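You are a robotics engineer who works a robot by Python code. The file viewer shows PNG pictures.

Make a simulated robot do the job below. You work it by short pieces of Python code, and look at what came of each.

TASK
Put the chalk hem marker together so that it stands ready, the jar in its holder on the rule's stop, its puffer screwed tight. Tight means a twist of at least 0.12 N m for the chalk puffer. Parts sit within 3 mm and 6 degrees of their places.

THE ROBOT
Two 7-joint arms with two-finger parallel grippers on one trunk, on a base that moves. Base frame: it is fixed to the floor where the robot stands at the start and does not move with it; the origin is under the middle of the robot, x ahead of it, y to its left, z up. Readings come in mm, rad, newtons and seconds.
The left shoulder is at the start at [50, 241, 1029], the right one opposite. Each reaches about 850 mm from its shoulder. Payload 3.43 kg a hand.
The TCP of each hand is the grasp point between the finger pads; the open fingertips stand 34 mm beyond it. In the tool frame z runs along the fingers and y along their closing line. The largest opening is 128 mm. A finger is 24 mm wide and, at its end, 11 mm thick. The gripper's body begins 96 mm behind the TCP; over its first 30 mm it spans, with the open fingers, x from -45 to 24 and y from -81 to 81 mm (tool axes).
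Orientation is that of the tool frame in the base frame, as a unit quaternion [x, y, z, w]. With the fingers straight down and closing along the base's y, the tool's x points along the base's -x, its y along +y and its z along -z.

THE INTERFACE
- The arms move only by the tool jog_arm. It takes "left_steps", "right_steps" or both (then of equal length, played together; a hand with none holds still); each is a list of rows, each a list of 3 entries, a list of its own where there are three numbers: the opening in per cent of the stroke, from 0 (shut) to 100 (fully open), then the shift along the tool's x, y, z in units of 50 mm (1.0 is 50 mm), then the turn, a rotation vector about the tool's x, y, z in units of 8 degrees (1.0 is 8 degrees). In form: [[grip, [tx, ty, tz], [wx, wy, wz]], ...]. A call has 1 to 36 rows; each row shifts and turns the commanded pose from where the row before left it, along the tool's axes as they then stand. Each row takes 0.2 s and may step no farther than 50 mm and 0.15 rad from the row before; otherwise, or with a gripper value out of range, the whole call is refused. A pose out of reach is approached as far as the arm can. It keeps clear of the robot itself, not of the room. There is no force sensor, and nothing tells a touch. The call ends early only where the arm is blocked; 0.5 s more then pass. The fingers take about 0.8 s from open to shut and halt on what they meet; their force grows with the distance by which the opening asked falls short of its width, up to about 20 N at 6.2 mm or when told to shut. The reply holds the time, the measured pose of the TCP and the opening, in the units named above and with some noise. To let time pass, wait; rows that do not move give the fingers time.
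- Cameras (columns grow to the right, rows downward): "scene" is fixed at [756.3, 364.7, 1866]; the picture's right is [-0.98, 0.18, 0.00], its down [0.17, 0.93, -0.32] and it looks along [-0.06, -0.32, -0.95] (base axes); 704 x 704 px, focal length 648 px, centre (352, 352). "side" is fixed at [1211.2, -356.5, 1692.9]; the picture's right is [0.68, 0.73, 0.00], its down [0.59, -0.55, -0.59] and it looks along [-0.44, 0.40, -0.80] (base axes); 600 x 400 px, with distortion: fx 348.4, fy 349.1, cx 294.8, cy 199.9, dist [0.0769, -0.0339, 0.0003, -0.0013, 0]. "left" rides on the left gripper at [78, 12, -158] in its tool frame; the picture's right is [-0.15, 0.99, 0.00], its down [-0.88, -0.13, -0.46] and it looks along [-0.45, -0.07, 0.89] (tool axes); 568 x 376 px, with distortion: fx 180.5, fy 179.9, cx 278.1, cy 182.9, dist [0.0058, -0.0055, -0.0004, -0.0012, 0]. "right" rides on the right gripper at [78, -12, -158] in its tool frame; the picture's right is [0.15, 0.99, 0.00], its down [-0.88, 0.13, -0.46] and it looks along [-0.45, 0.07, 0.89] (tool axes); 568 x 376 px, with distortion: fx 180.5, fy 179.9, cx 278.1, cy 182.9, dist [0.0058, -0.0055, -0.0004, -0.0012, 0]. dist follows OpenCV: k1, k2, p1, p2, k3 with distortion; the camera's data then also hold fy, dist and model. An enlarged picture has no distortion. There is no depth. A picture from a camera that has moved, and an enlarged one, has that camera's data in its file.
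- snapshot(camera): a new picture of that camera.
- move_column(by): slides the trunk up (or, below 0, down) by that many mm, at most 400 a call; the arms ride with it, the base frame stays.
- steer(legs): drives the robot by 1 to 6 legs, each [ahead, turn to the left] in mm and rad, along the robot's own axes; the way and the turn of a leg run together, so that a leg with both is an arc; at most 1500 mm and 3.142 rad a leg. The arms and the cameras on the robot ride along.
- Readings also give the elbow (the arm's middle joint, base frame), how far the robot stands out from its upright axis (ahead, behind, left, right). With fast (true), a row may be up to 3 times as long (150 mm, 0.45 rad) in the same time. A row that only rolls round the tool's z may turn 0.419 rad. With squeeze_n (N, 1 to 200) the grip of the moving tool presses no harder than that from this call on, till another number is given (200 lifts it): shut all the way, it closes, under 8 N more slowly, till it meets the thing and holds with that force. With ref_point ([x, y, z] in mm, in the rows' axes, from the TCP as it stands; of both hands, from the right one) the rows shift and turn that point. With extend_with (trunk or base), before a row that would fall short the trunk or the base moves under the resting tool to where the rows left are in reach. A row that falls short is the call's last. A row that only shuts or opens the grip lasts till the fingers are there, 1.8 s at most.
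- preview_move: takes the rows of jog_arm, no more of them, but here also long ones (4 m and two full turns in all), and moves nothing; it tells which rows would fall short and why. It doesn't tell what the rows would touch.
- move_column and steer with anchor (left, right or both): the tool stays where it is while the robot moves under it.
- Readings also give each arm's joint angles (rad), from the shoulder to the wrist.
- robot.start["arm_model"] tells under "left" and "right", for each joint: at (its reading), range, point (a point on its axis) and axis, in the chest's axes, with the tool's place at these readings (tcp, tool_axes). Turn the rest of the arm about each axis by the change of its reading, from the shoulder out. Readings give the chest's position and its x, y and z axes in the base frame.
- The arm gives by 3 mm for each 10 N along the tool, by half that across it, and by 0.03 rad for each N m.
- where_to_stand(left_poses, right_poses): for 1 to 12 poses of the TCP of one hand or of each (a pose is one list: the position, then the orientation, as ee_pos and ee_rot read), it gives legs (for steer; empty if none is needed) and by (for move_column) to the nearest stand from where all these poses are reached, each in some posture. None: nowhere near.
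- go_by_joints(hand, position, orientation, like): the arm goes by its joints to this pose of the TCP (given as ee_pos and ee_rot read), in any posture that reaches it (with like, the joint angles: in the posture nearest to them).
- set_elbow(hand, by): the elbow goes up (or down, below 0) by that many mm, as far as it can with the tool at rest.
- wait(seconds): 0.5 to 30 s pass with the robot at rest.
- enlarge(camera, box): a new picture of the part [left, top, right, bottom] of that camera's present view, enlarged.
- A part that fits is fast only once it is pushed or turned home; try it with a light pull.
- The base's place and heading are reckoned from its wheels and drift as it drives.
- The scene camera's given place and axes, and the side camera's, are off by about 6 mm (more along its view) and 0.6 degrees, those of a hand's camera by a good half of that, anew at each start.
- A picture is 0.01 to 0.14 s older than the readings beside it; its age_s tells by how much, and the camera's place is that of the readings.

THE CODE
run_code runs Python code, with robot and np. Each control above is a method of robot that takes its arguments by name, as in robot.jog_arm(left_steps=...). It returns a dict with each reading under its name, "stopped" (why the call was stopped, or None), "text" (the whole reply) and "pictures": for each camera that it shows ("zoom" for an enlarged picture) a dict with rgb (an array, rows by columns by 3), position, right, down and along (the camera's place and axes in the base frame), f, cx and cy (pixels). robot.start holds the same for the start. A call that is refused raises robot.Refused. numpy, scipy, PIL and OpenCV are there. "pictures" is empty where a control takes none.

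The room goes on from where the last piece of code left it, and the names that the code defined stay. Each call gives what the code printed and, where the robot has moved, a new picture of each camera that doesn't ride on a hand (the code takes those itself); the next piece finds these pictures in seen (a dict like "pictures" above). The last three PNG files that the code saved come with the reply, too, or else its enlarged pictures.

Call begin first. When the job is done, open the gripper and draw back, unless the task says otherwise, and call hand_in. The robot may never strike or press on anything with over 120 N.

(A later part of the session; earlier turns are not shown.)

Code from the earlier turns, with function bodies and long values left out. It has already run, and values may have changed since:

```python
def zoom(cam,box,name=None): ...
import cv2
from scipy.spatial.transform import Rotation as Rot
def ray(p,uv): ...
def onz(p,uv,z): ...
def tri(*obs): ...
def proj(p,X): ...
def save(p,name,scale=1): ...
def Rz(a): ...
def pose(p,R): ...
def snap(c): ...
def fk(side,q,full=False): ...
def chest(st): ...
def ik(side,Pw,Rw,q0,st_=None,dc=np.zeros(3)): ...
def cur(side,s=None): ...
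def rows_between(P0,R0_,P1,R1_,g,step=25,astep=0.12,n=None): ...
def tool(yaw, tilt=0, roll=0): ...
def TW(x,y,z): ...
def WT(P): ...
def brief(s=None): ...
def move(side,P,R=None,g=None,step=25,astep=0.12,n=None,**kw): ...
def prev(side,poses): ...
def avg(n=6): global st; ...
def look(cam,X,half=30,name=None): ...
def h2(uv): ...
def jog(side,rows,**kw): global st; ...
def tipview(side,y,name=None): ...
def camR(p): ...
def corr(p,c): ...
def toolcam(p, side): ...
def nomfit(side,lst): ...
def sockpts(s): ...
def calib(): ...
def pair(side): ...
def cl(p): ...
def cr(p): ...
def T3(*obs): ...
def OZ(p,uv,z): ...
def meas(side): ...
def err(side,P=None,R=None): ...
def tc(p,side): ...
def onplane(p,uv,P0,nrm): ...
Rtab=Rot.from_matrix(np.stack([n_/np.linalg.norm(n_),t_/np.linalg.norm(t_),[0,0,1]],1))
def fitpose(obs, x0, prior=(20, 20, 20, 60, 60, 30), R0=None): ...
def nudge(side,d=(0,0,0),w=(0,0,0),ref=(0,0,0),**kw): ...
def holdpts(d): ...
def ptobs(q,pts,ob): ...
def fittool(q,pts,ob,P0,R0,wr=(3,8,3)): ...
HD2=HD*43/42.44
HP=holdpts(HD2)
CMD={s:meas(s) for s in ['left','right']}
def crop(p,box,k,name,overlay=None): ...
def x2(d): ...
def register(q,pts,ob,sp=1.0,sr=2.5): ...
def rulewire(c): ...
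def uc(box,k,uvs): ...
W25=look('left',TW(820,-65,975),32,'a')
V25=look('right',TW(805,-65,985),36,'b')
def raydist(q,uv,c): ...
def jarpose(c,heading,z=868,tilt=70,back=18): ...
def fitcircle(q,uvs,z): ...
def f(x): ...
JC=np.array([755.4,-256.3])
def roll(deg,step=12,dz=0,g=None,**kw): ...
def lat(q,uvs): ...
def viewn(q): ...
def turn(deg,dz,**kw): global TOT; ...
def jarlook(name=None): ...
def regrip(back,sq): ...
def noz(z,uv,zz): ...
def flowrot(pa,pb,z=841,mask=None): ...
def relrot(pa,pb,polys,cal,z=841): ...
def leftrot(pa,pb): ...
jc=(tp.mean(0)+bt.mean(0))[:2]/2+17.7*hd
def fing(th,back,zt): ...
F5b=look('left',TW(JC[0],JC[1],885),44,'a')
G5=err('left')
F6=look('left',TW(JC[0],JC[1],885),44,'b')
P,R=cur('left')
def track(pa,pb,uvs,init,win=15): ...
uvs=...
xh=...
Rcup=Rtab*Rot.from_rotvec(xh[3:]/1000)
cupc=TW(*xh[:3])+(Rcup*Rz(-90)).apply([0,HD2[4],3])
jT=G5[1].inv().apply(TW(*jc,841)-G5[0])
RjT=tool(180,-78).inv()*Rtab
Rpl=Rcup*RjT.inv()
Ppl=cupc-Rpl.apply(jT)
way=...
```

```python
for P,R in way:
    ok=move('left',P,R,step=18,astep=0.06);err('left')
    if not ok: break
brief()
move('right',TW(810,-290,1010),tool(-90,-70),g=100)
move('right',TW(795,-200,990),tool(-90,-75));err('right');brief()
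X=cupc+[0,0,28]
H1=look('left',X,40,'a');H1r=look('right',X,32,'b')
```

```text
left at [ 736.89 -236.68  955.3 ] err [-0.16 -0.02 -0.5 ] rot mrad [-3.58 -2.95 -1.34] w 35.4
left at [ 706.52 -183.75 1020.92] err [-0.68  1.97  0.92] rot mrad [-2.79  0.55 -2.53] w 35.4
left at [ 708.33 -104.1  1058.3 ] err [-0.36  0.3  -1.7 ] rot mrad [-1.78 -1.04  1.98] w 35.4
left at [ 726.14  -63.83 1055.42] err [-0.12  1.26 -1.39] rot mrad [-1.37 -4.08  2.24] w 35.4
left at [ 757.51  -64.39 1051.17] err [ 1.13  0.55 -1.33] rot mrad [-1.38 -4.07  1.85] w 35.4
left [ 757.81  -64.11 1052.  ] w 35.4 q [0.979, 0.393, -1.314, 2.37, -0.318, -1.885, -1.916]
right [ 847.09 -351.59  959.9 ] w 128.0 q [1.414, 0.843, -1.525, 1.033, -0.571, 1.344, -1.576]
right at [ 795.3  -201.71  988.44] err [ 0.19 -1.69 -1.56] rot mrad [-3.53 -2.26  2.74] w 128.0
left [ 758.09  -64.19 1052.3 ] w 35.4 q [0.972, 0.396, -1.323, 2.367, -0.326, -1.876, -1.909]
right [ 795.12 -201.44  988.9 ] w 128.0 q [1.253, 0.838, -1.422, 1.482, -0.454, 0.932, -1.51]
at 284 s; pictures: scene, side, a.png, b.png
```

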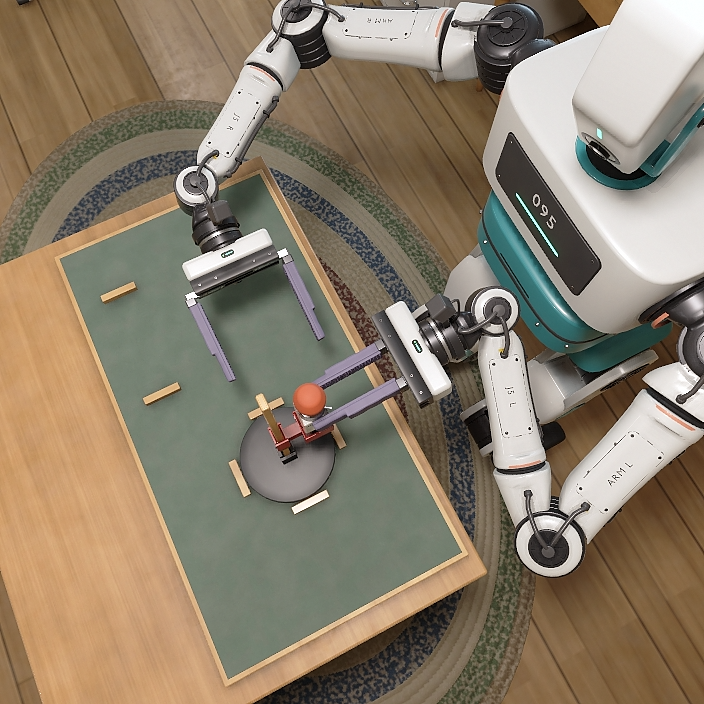

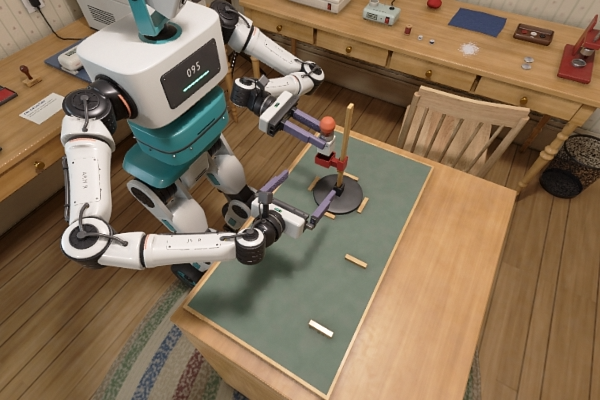

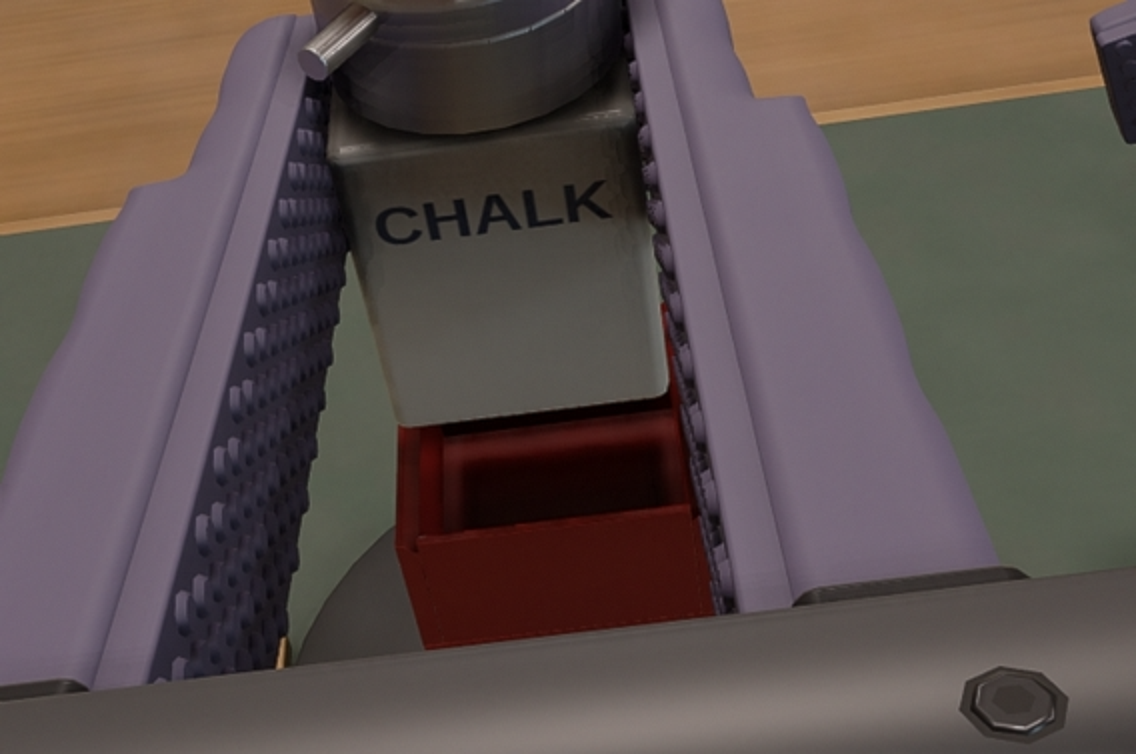

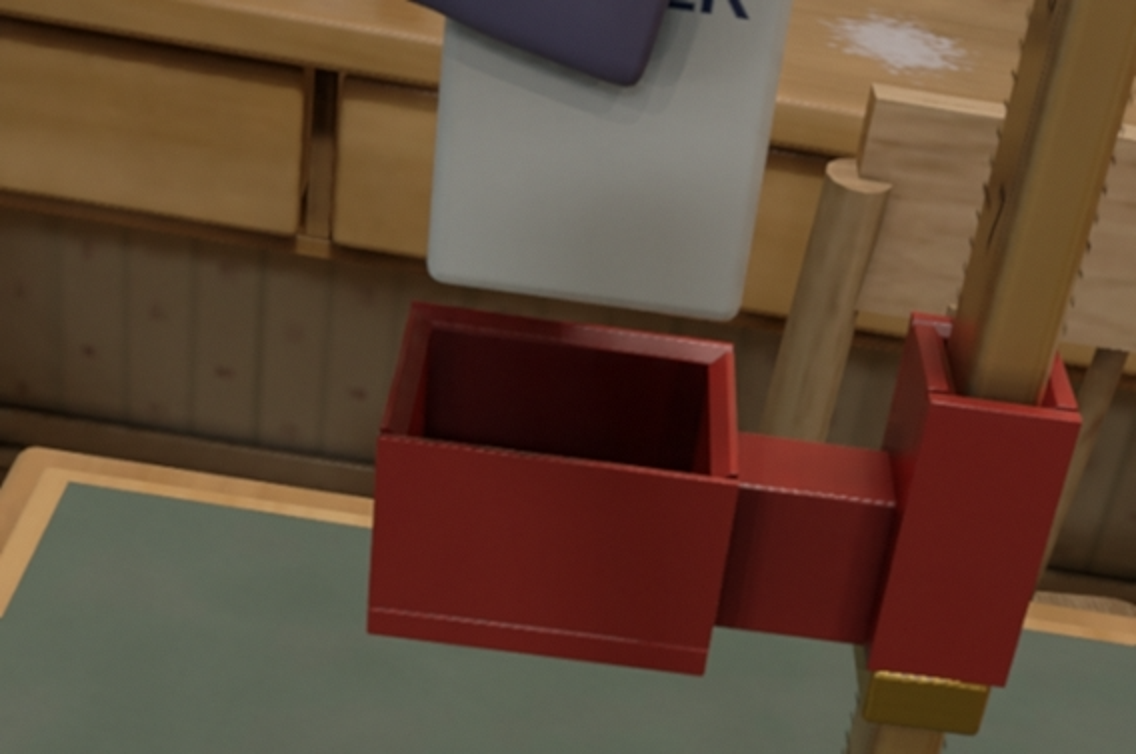

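```python
HW={k:TW(*xh[:3])+(Rcup*Rz(-90)).apply(v) for k,v in HP.items()}
for k,v in dict(nL=(-18.5,-73.9,25.6),nR=(18.5,-73.9,25.6)).items(): HW[k]=TW(*xh[:3])+(Rcup*Rz(-90)).apply(v)
qr=register(cr(H1r),HW,dict(cRn=(379,433),cRf=(738,480),cRn0=(367,633),cRf0=(704,676),cLn=(412,302),cLf=(733,343),sRn=(931,403),sRf=(1081,419),sRf0=(1005,687),sLn=(912,314)),1.5,3)
ql=register(cl(H1),HW,dict(cLn=(396,546),nL=(418,543),nR=(693,511)),1.5,3)
def fitjar(qr,ql,o):
    obs=[(qr,(-18,-17,5),(-18,-17,30),o['rl']),(qr,(18,-17,5),(18,-17,30),o['rr']),(qr,(-15,-17.6,0.4),(15,-17.6,0.4),o['rb']),
    (ql,(-17,18,5),(-17,18,30),o['ll']),(ql,(-17,-18,5),(-17,-18,30),o['lr']),(ql,(-17.6,-15,0.4),(-17.6,15,0.4),o['lb'])]
    x=fitpose(obs,np.r_[WT(cupc)[:2],1000,xh[3:]],prior=(20,20,40,10,15,8))
    d=Rcup.inv().apply(TW(*x[:3])-cupc);print('offset in cup frame',d,'rot',x[3:]-xh[3:]);return d,x[3:]-xh[3:]
d,w=fitjar(qr,ql,dict(rl=[(444,30),(427,262)],rr=[(790,10),(741,305)],rb=[(450,286),(720,320)],ll=[(355,270),(396,415)],lr=[(652,240),(669,380)],lb=[(420,426),(650,399)]))
```

```text
reg [-0.99  1.4  -0.39  4.05 -0.68 -0.29] rms 0.8272701743725327
reg [-0.2  -0.09  0.1   0.01 -0.38 -1.07] rms 0.23774603226250493
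pose [ 786.78  -64.56 1007.02    1.07  -29.55   -2.62] sd [0.15 0.17 0.13 5.77 4.78 6.03] 
res [ 0.15 -0.72  0.02 -0.11  0.7  -0.33  0.25  1.08 -0.77 -0.66  0.56  0.04]
offset in cup frame [ 0.76  0.18 39.35] rot [-0.89 -6.7  -7.17]
at 284 s; pictures: none, as the robot has not moved
```

```python
ax=WT(Rcup.apply([0,0,1]))
nudge('left',np.array([-0.7,-0.15,0])-13.5*ax,(0.9,5,4),jT,n=4);err('left')
H2=look('left',X,40,'a');H2r=look('right',X,32,'b')
```

```text
left at [ 756.73  -65.51 1038.09] err [ 0.52 -0.28 -1.06] rot mrad [ 1.48 -1.48 -1.29] w 35.4
at 286 s; pictures: scene, side, a.png, b.png
```

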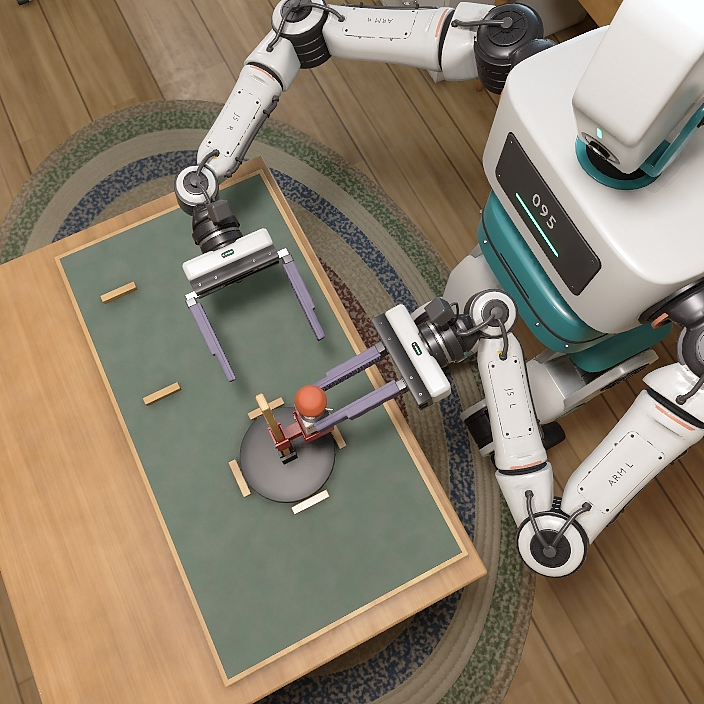

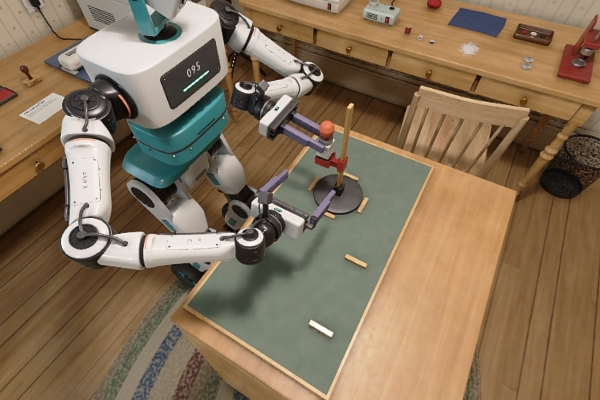

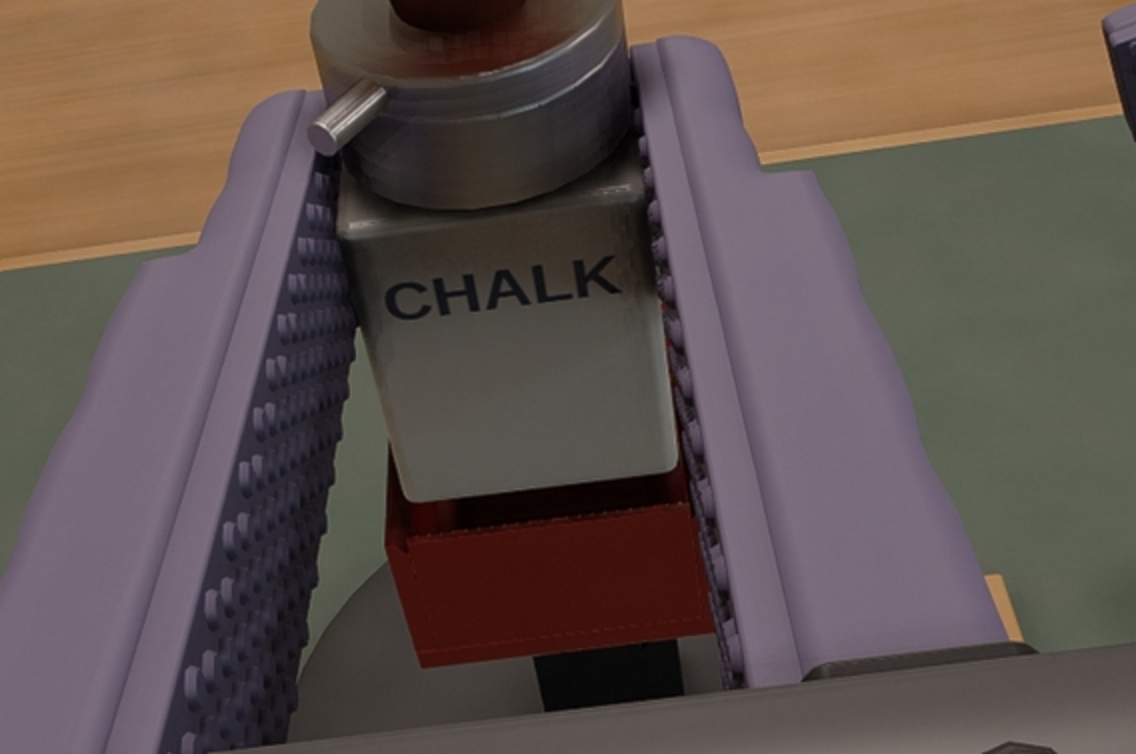

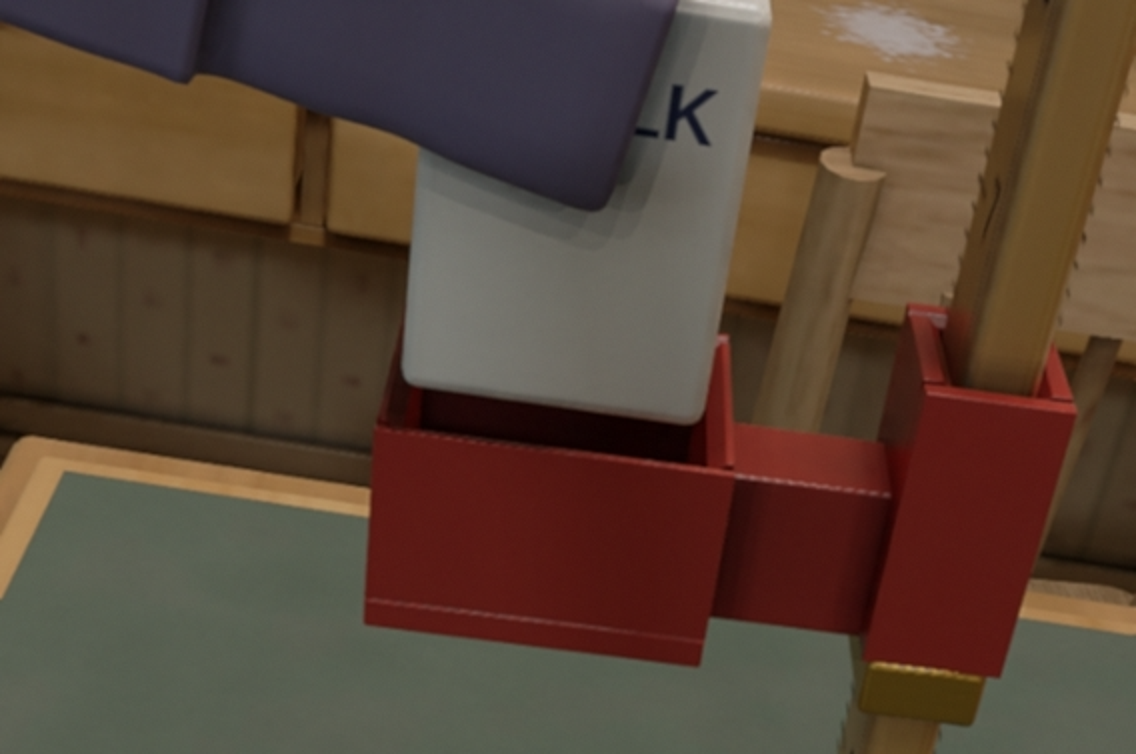

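```python
qr=register(cr(H2r),HW,dict(cRn=(375,425),cRf=(733,471),cRn0=(364,624),cRf0=(699,667),cLf=(728,335),sRn=(925,394),sRf=(1076,410),sRf0=(1000,677),sLn=(907,305)),1.5,3)
ql=register(cl(H2),HW,dict(cLn=(386,546),nL=(408,543),nR=(693,507),cLn0=(421,669)),1.5,3)
d,w=fitjar(qr,ql,dict(rl=[(418,160),(402,368)],rr=[(766,50),(704,410)],rb=[(425,389),(680,423)],ll=[(362,340),(404,490)],lr=[(661,315),(679,455)],lb=[(428,502),(660,474)]))
if np.abs(d[:2]).max()<1.5:
    nudge('left',np.array([-d[0]*.8,-d[1]*.8,0])-2*ax,(0,0,0),jT,n=1);err('left')
    for dz in [3,3,4,5,5]:
        nudge('left',-dz*ax,n=2);Pm,Rm=err('left')
        if Pm[2]-CMD['left'][0][2]>1.2: print('lag');break
H3=look('left',X,40,'a');H3r=look('right',X,32,'b')
```

```text
reg [-0.76  1.38 -0.71  3.87 -1.26 -0.4 ] rms 0.860055898831568
reg [ 0.05  0.3   0.99  0.19  0.46 -0.13] rms 0.20624437933715092
pose [785.46 -64.58 993.54   1.45 -19.57   0.7 ] sd [0.15 0.17 0.13 5.76 4.41 5.95] 
res [ 0.04 -0.53  0.23  0.04  0.33 -0.38  0.41  0.75 -0.7  -0.44  0.26 -0.32]
offset in cup frame [-0.86  0.14 25.91] rot [-0.51  3.28 -3.85]
left at [ 757.3   -65.65 1036.69] err [ 0.36 -0.31 -0.46] rot mrad [ 0.98 -1.19 -1.35] w 35.4
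left at [ 757.48  -64.91 1033.93] err [ 0.47  0.42 -0.22] rot mrad [ 0.76 -1.16 -1.49] w 35.4
left at [ 757.19  -65.6  1029.08] err [ 0.11 -0.27 -2.07] rot mrad [ 0.88 -1.54 -2.  ] w 35.4
left at [ 757.03  -64.66 1025.59] err [-0.14  0.65 -1.57] rot mrad [ 1.65 -0.75 -0.55] w 35.4
left at [ 757.49  -64.65 1020.69] err [ 0.21  0.65 -1.46] rot mrad [ 1.79 -0.73 -1.04] w 35.4
left at [ 758.05  -64.6  1017.68] err [0.65 0.69 0.52] rot mrad [ 0.64 -0.78 -0.16] w 35.4
at 290 s; pictures: scene, side, a.png, b.png
```

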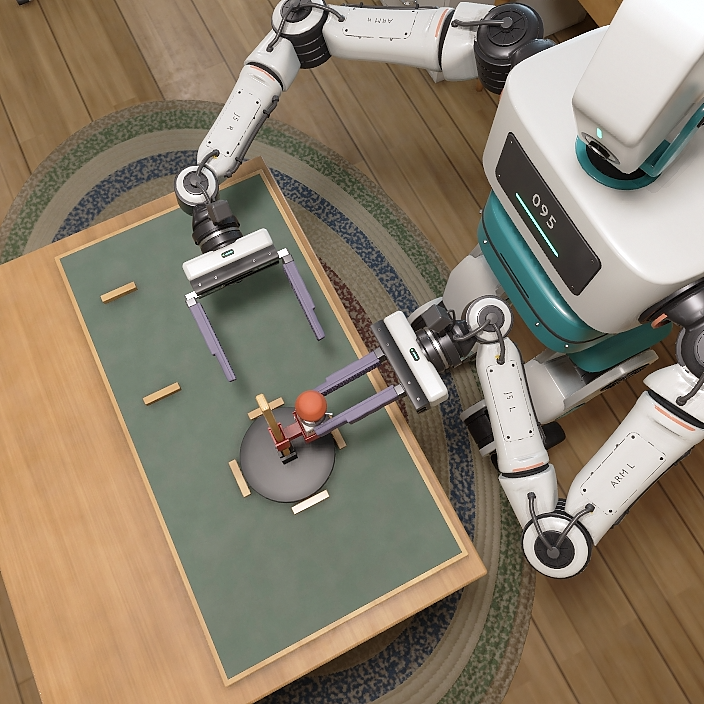

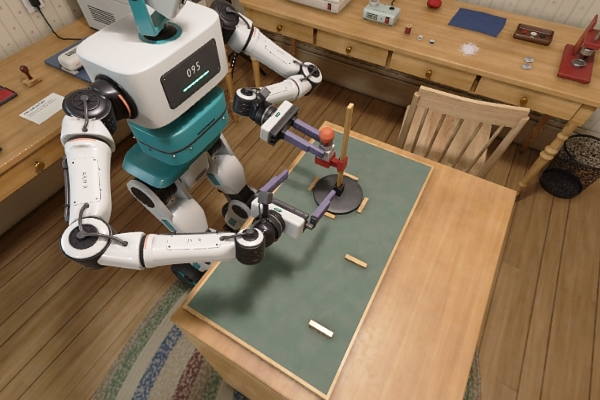

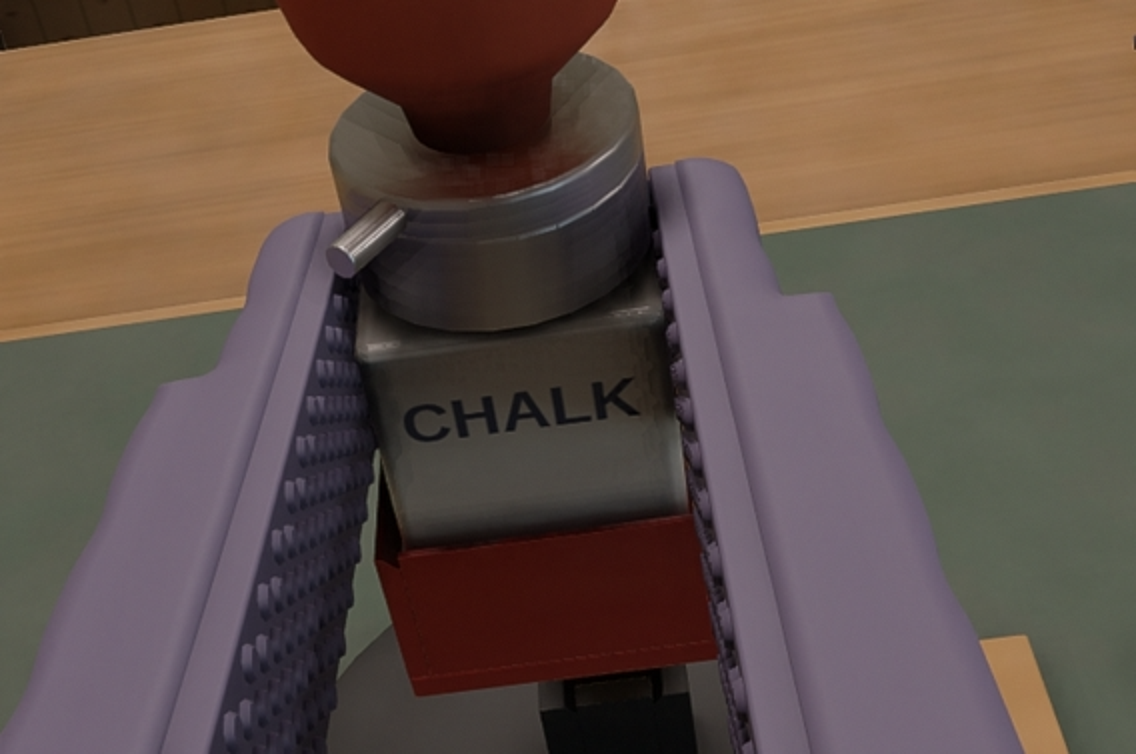

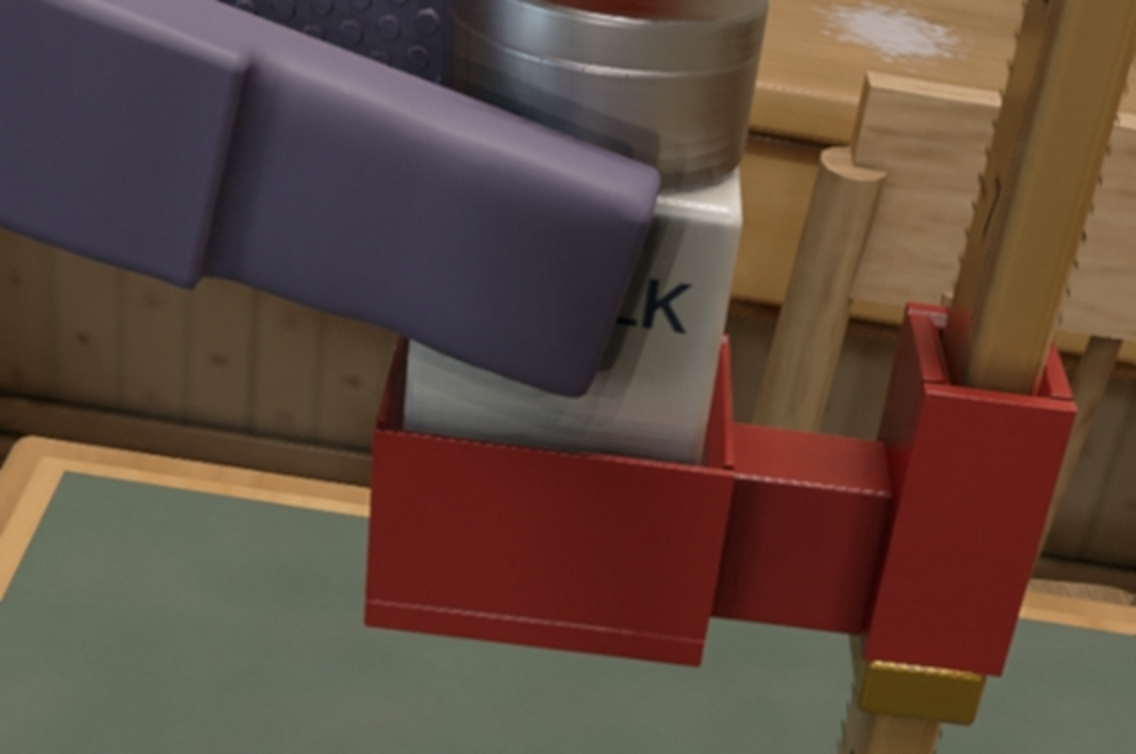

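```python
for dz in [2,1.5,1.5,1,1]:
    nudge('left',-dz*ax,n=1);Pm,Rm=err('left')
    if Pm[2]-CMD['left'][0][2]>1.8: print('lag');break
H4=look('left',X,40,'a');H4r=look('right',X,32,'b')
```

```text
left at [ 757.5   -65.09 1014.28] err [ 0.06  0.2  -0.87] rot mrad [ 0.96 -1.13 -1.4 ] w 35.4
left at [ 758.52  -65.36 1012.68] err [ 1.04 -0.07 -0.98] rot mrad [ 0.97 -1.07 -1.5 ] w 35.4
left at [ 756.71  -65.84 1011.78] err [-0.8  -0.56 -0.37] rot mrad [ 0.71 -3.62 -1.93] w 35.4
left at [ 756.13  -65.62 1011.98] err [-1.41 -0.33  0.83] rot mrad [-0.48 -7.77 -3.03] w 35.4
left at [ 756.08  -65.67 1011.43] err [-1.48 -0.39  1.27] rot mrad [ -0.94 -10.18  -4.66] w 35.4
at 292 s; pictures: scene, side, a.png, b.png
```

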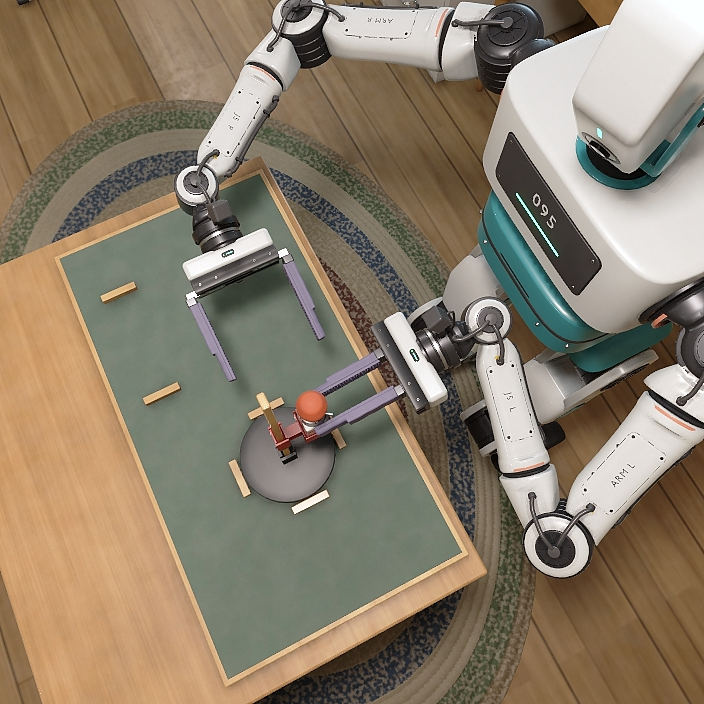

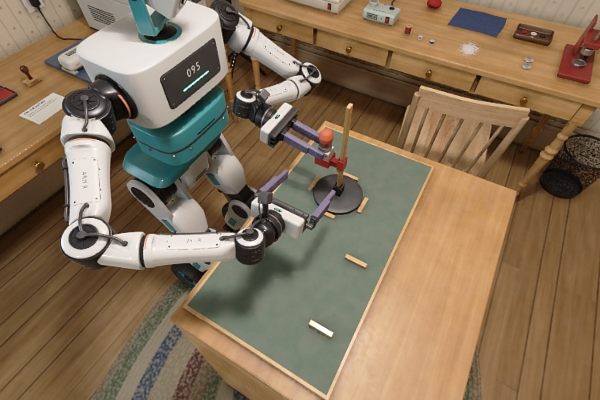

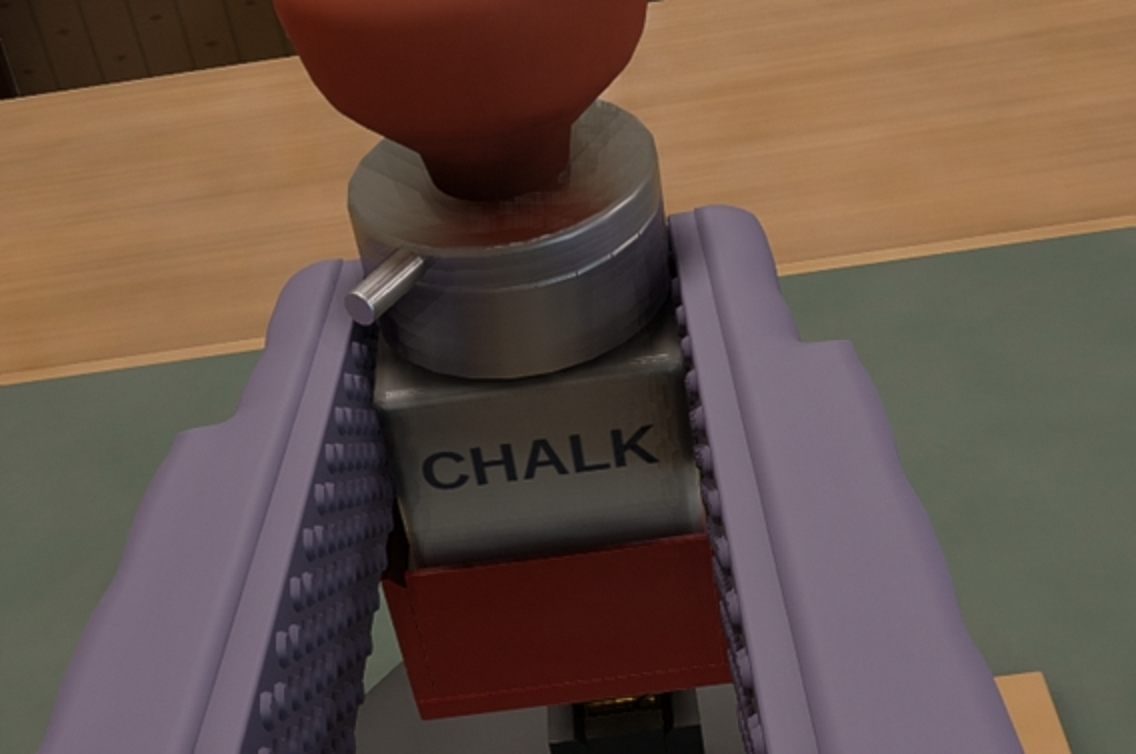

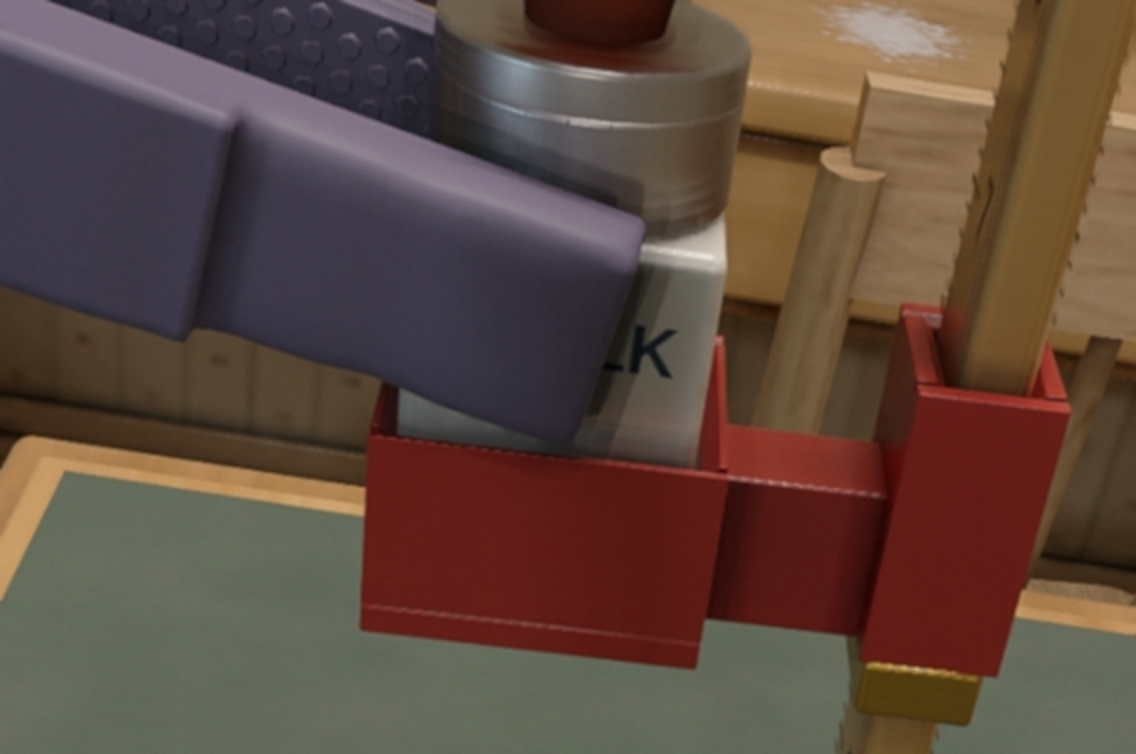

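```python
nudge('left',1.8*ax,n=1);err('left')
move('left',CMD['left'][0],g=40);jog('left',[[40,[0,0,0],[0,0,0]]]*2)
move('left',CMD['left'][0],g=60)
P,R=CMD['left'];move('left',P+R.apply([0,0,-48]),R,step=8);err('left');brief()
H5=look('left',X+[0,0,15],48,'a');H5r=look('right',X+[0,0,15],48,'b')
```

```text
left at [ 757.42  -65.76 1011.7 ] err [-0.1  -0.47 -0.26] rot mrad [ 0.44 -6.57 -2.72] w 35.4
left at [ 709.22  -65.07 1020.74] err [-1.17  0.6  -0.36] rot mrad [-0.29 -4.67 -1.83] w 77.3
left [ 709.37  -65.25 1021.6 ] w 77.3 q [0.775, 0.36, -1.386, 2.45, -0.576, -1.929, -1.991]
right [ 793.4  -201.98  988.4 ] w 128.0 q [1.257, 0.84, -1.424, 1.485, -0.454, 0.93, -1.506]
at 296 s; pictures: scene, side, a.png, b.png
```

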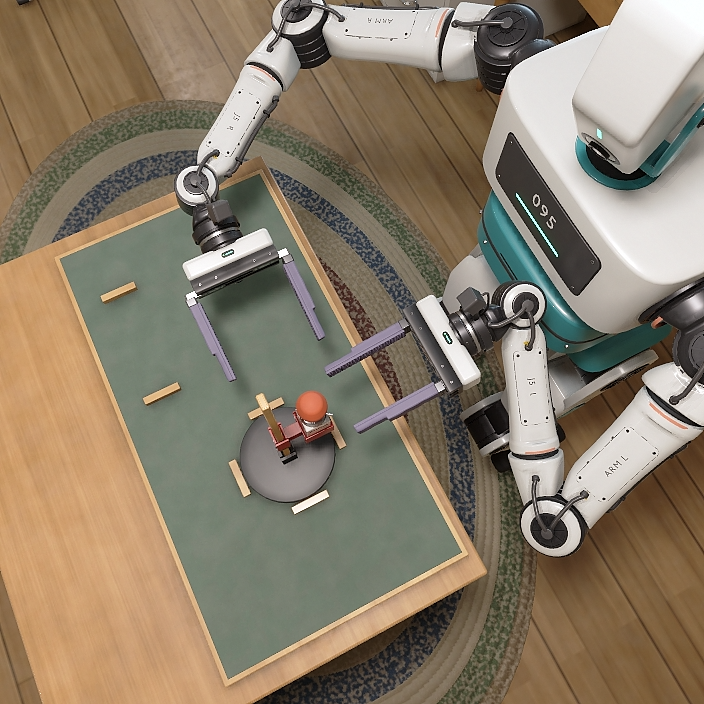

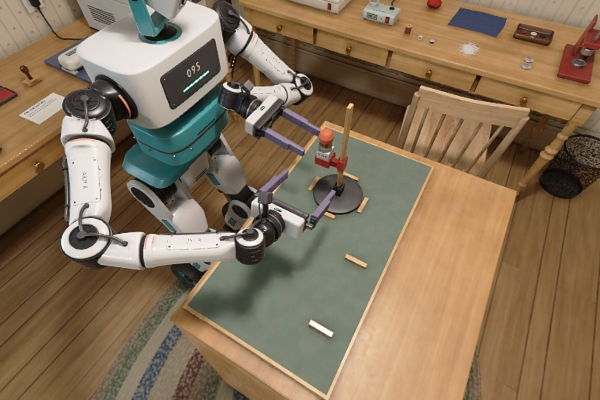

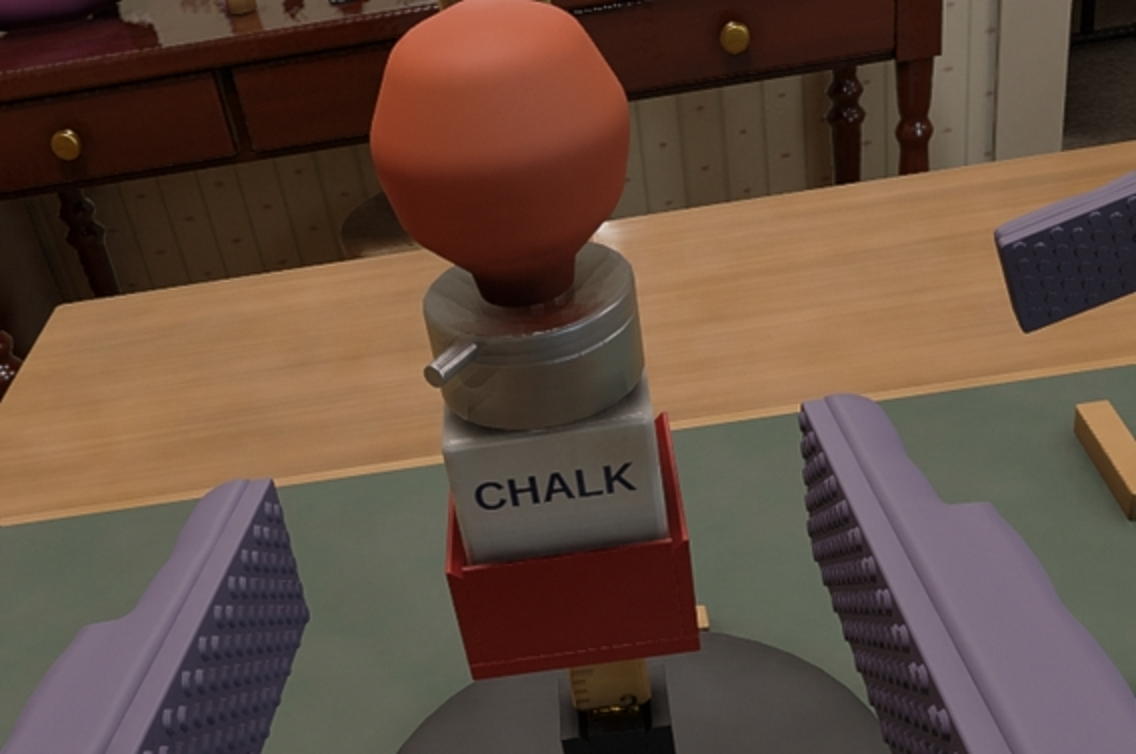

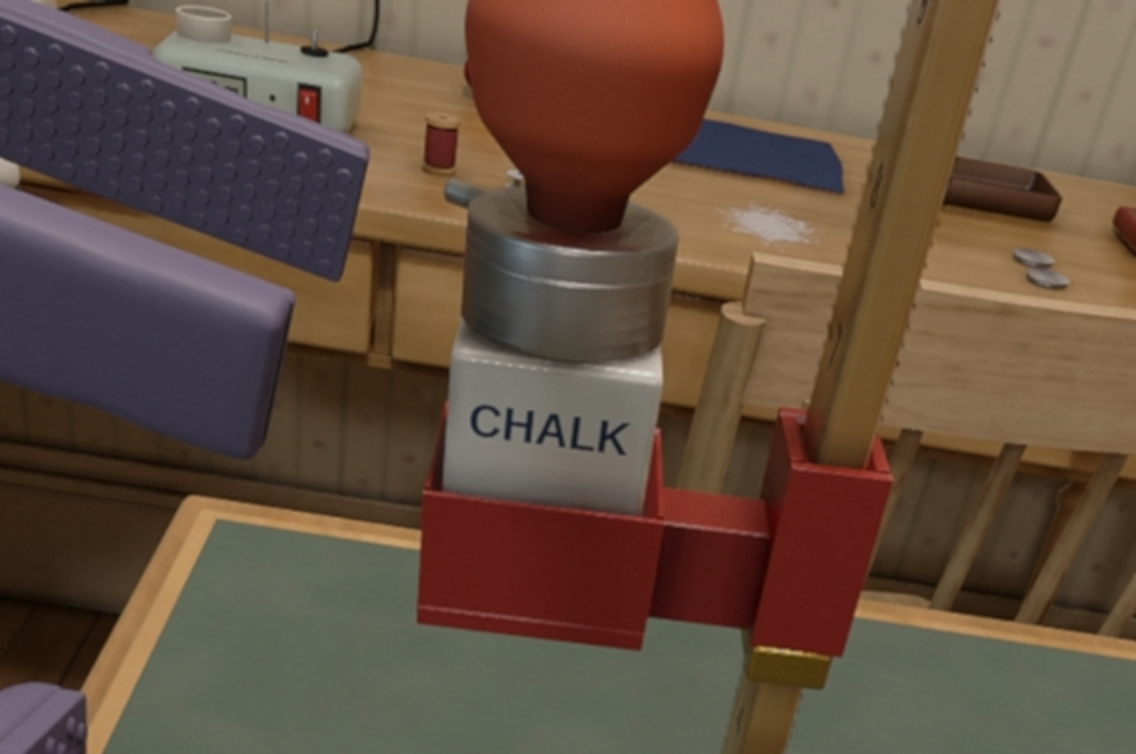

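```python
q=cr(H5r)
xh2=fitpose(ptobs(q,HP,dict(cRn=(422,489),cRf=(663,522),cRn0=(417,623),cRf0=(641,650),sRn=(791,470),sRf=(893,482),sRf0=(842,657),sLn=(780,408)))+ptobs(cl(H5),HP,dict(cLn=(446,571),cRn=(689,541),cLn0=(473,680),cRn0=(700,650),cRf=(665,412))),xh,R0=Rz(-90),prior=(20,20,20,30,30,30))
Rc2=Rtab*Rot.from_rotvec(xh2[3:]/1000);c2=TW(*xh2[:3])+(Rc2*Rz(-90)).apply([0,HD2[4],3])
for uv in [(452,352),(662,380)]: print('jar shoulder in cup frame',Rc2.inv().apply(onplane(q,uv,c2+Rc2.apply([0,-17.7,0]),Rc2.apply([0,1,0]))-c2))
Rs=look('right',TW(840,-65,895),32,'a')
move('right',TW(790,-300,1060),tool(-90,-60))
st=robot.steer(legs=[[-130,0]]);print(st['stopped']);CMD={s:cur(s) for s in ['left','right']}
move('left',CMD['left'][0],g=100)
st=robot.wait(seconds=3);brief()
Zs=zoom('scene',[220,375,360,515],'b');Zd=zoom('side',[265,95,415,225],'c')
```

```text
pose [839.08 -64.12 965.95   2.59 -20.88   8.22] sd [0.15 0.39 0.19 5.45 3.41 5.31] 
res [-0.48  1.63  0.14  1.02 -1.84 -0.04 -0.5   0.7   1.1  -0.99  0.57 -0.21  0.21  0.39 -0.13 -0.64 -1.    0.56 -0.31 -1.62 -0.86  0.4   0.47 -0.22
  0.15 -0.35]
jar shoulder in cup frame [-18.04 -17.7   45.77]
jar shoulder in cup frame [ 17.31 -17.7   45.9 ]
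None
left [ 580.79  -65.73 1020.2 ] w 128.2 q [0.771, 0.361, -1.386, 2.449, -0.579, -1.927, -1.991]
right [ 657.44 -301.67 1057.9 ] w 128.0 q [1.55, 1.009, -1.466, 1.494, -0.632, 1.206, -1.23]
at 304 s; pictures: scene, side, a.png, b.png, c.png
```

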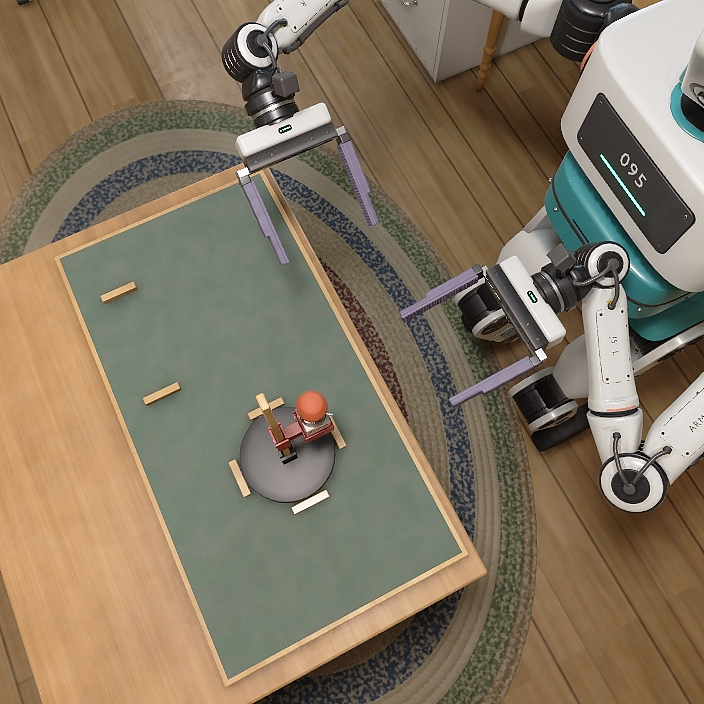

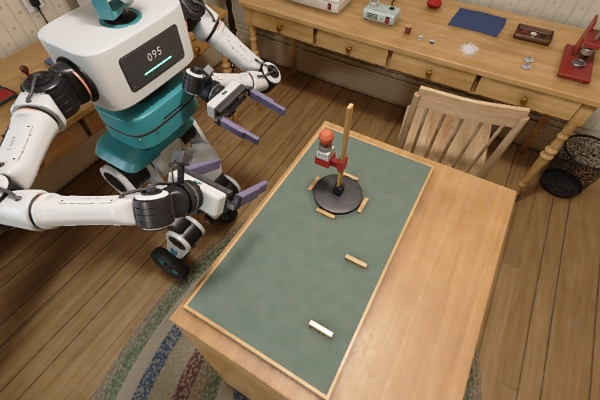

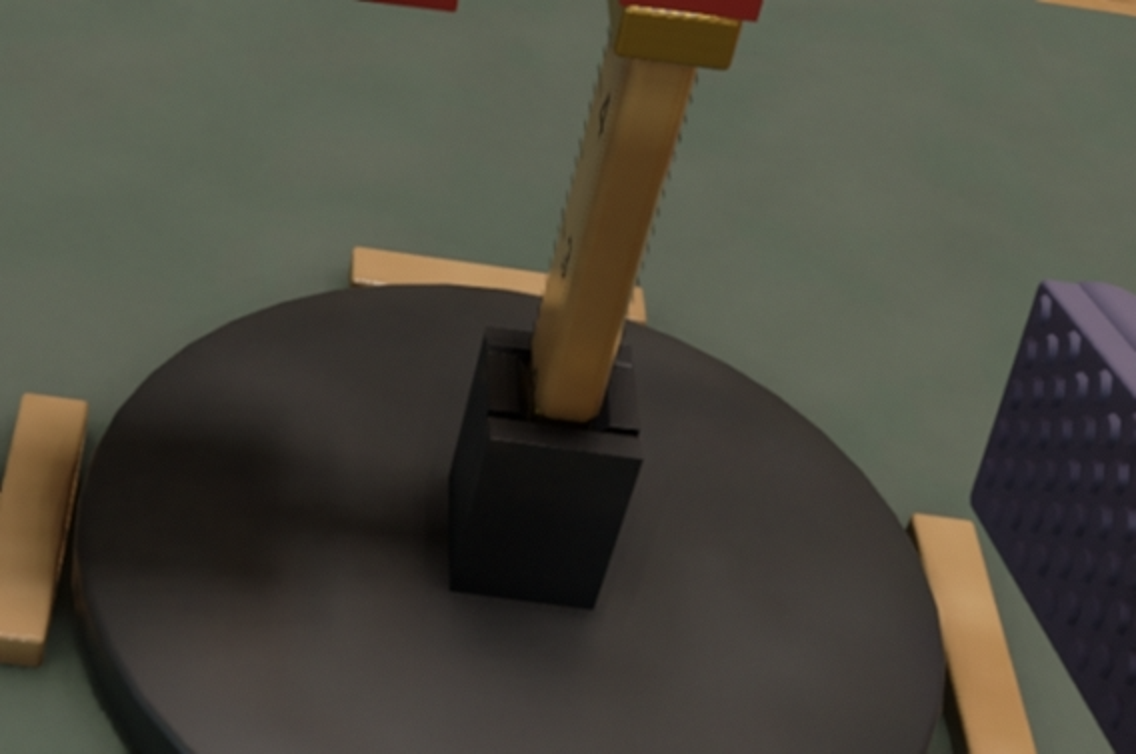

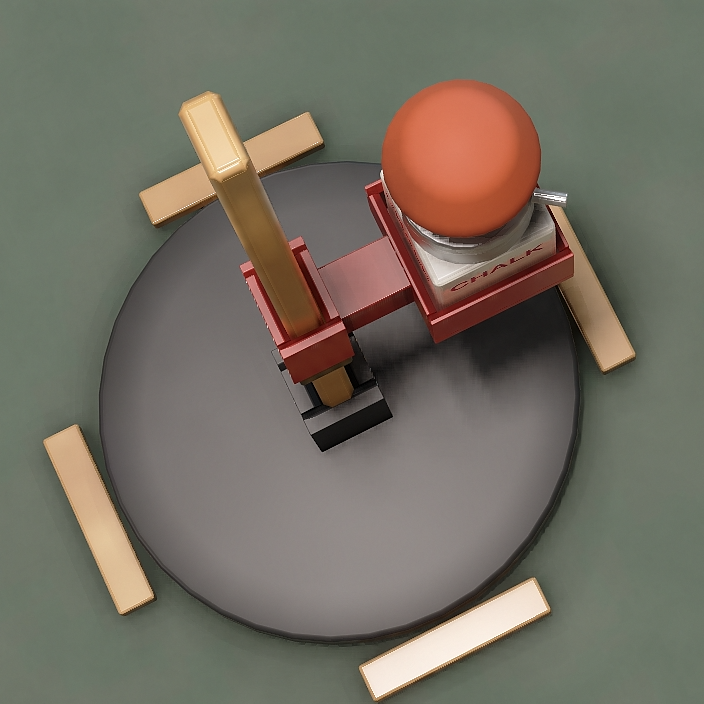

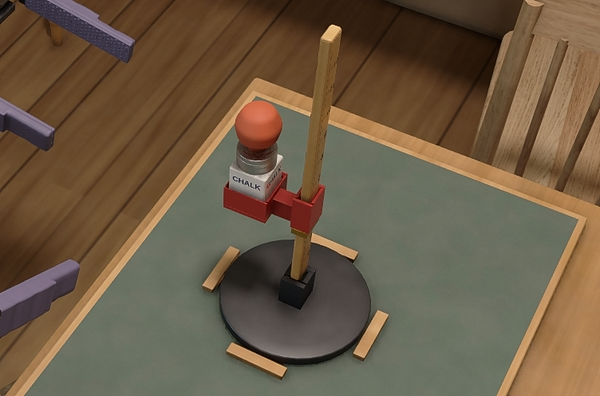

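Request:
hand_in()

```text
Handed in.
```

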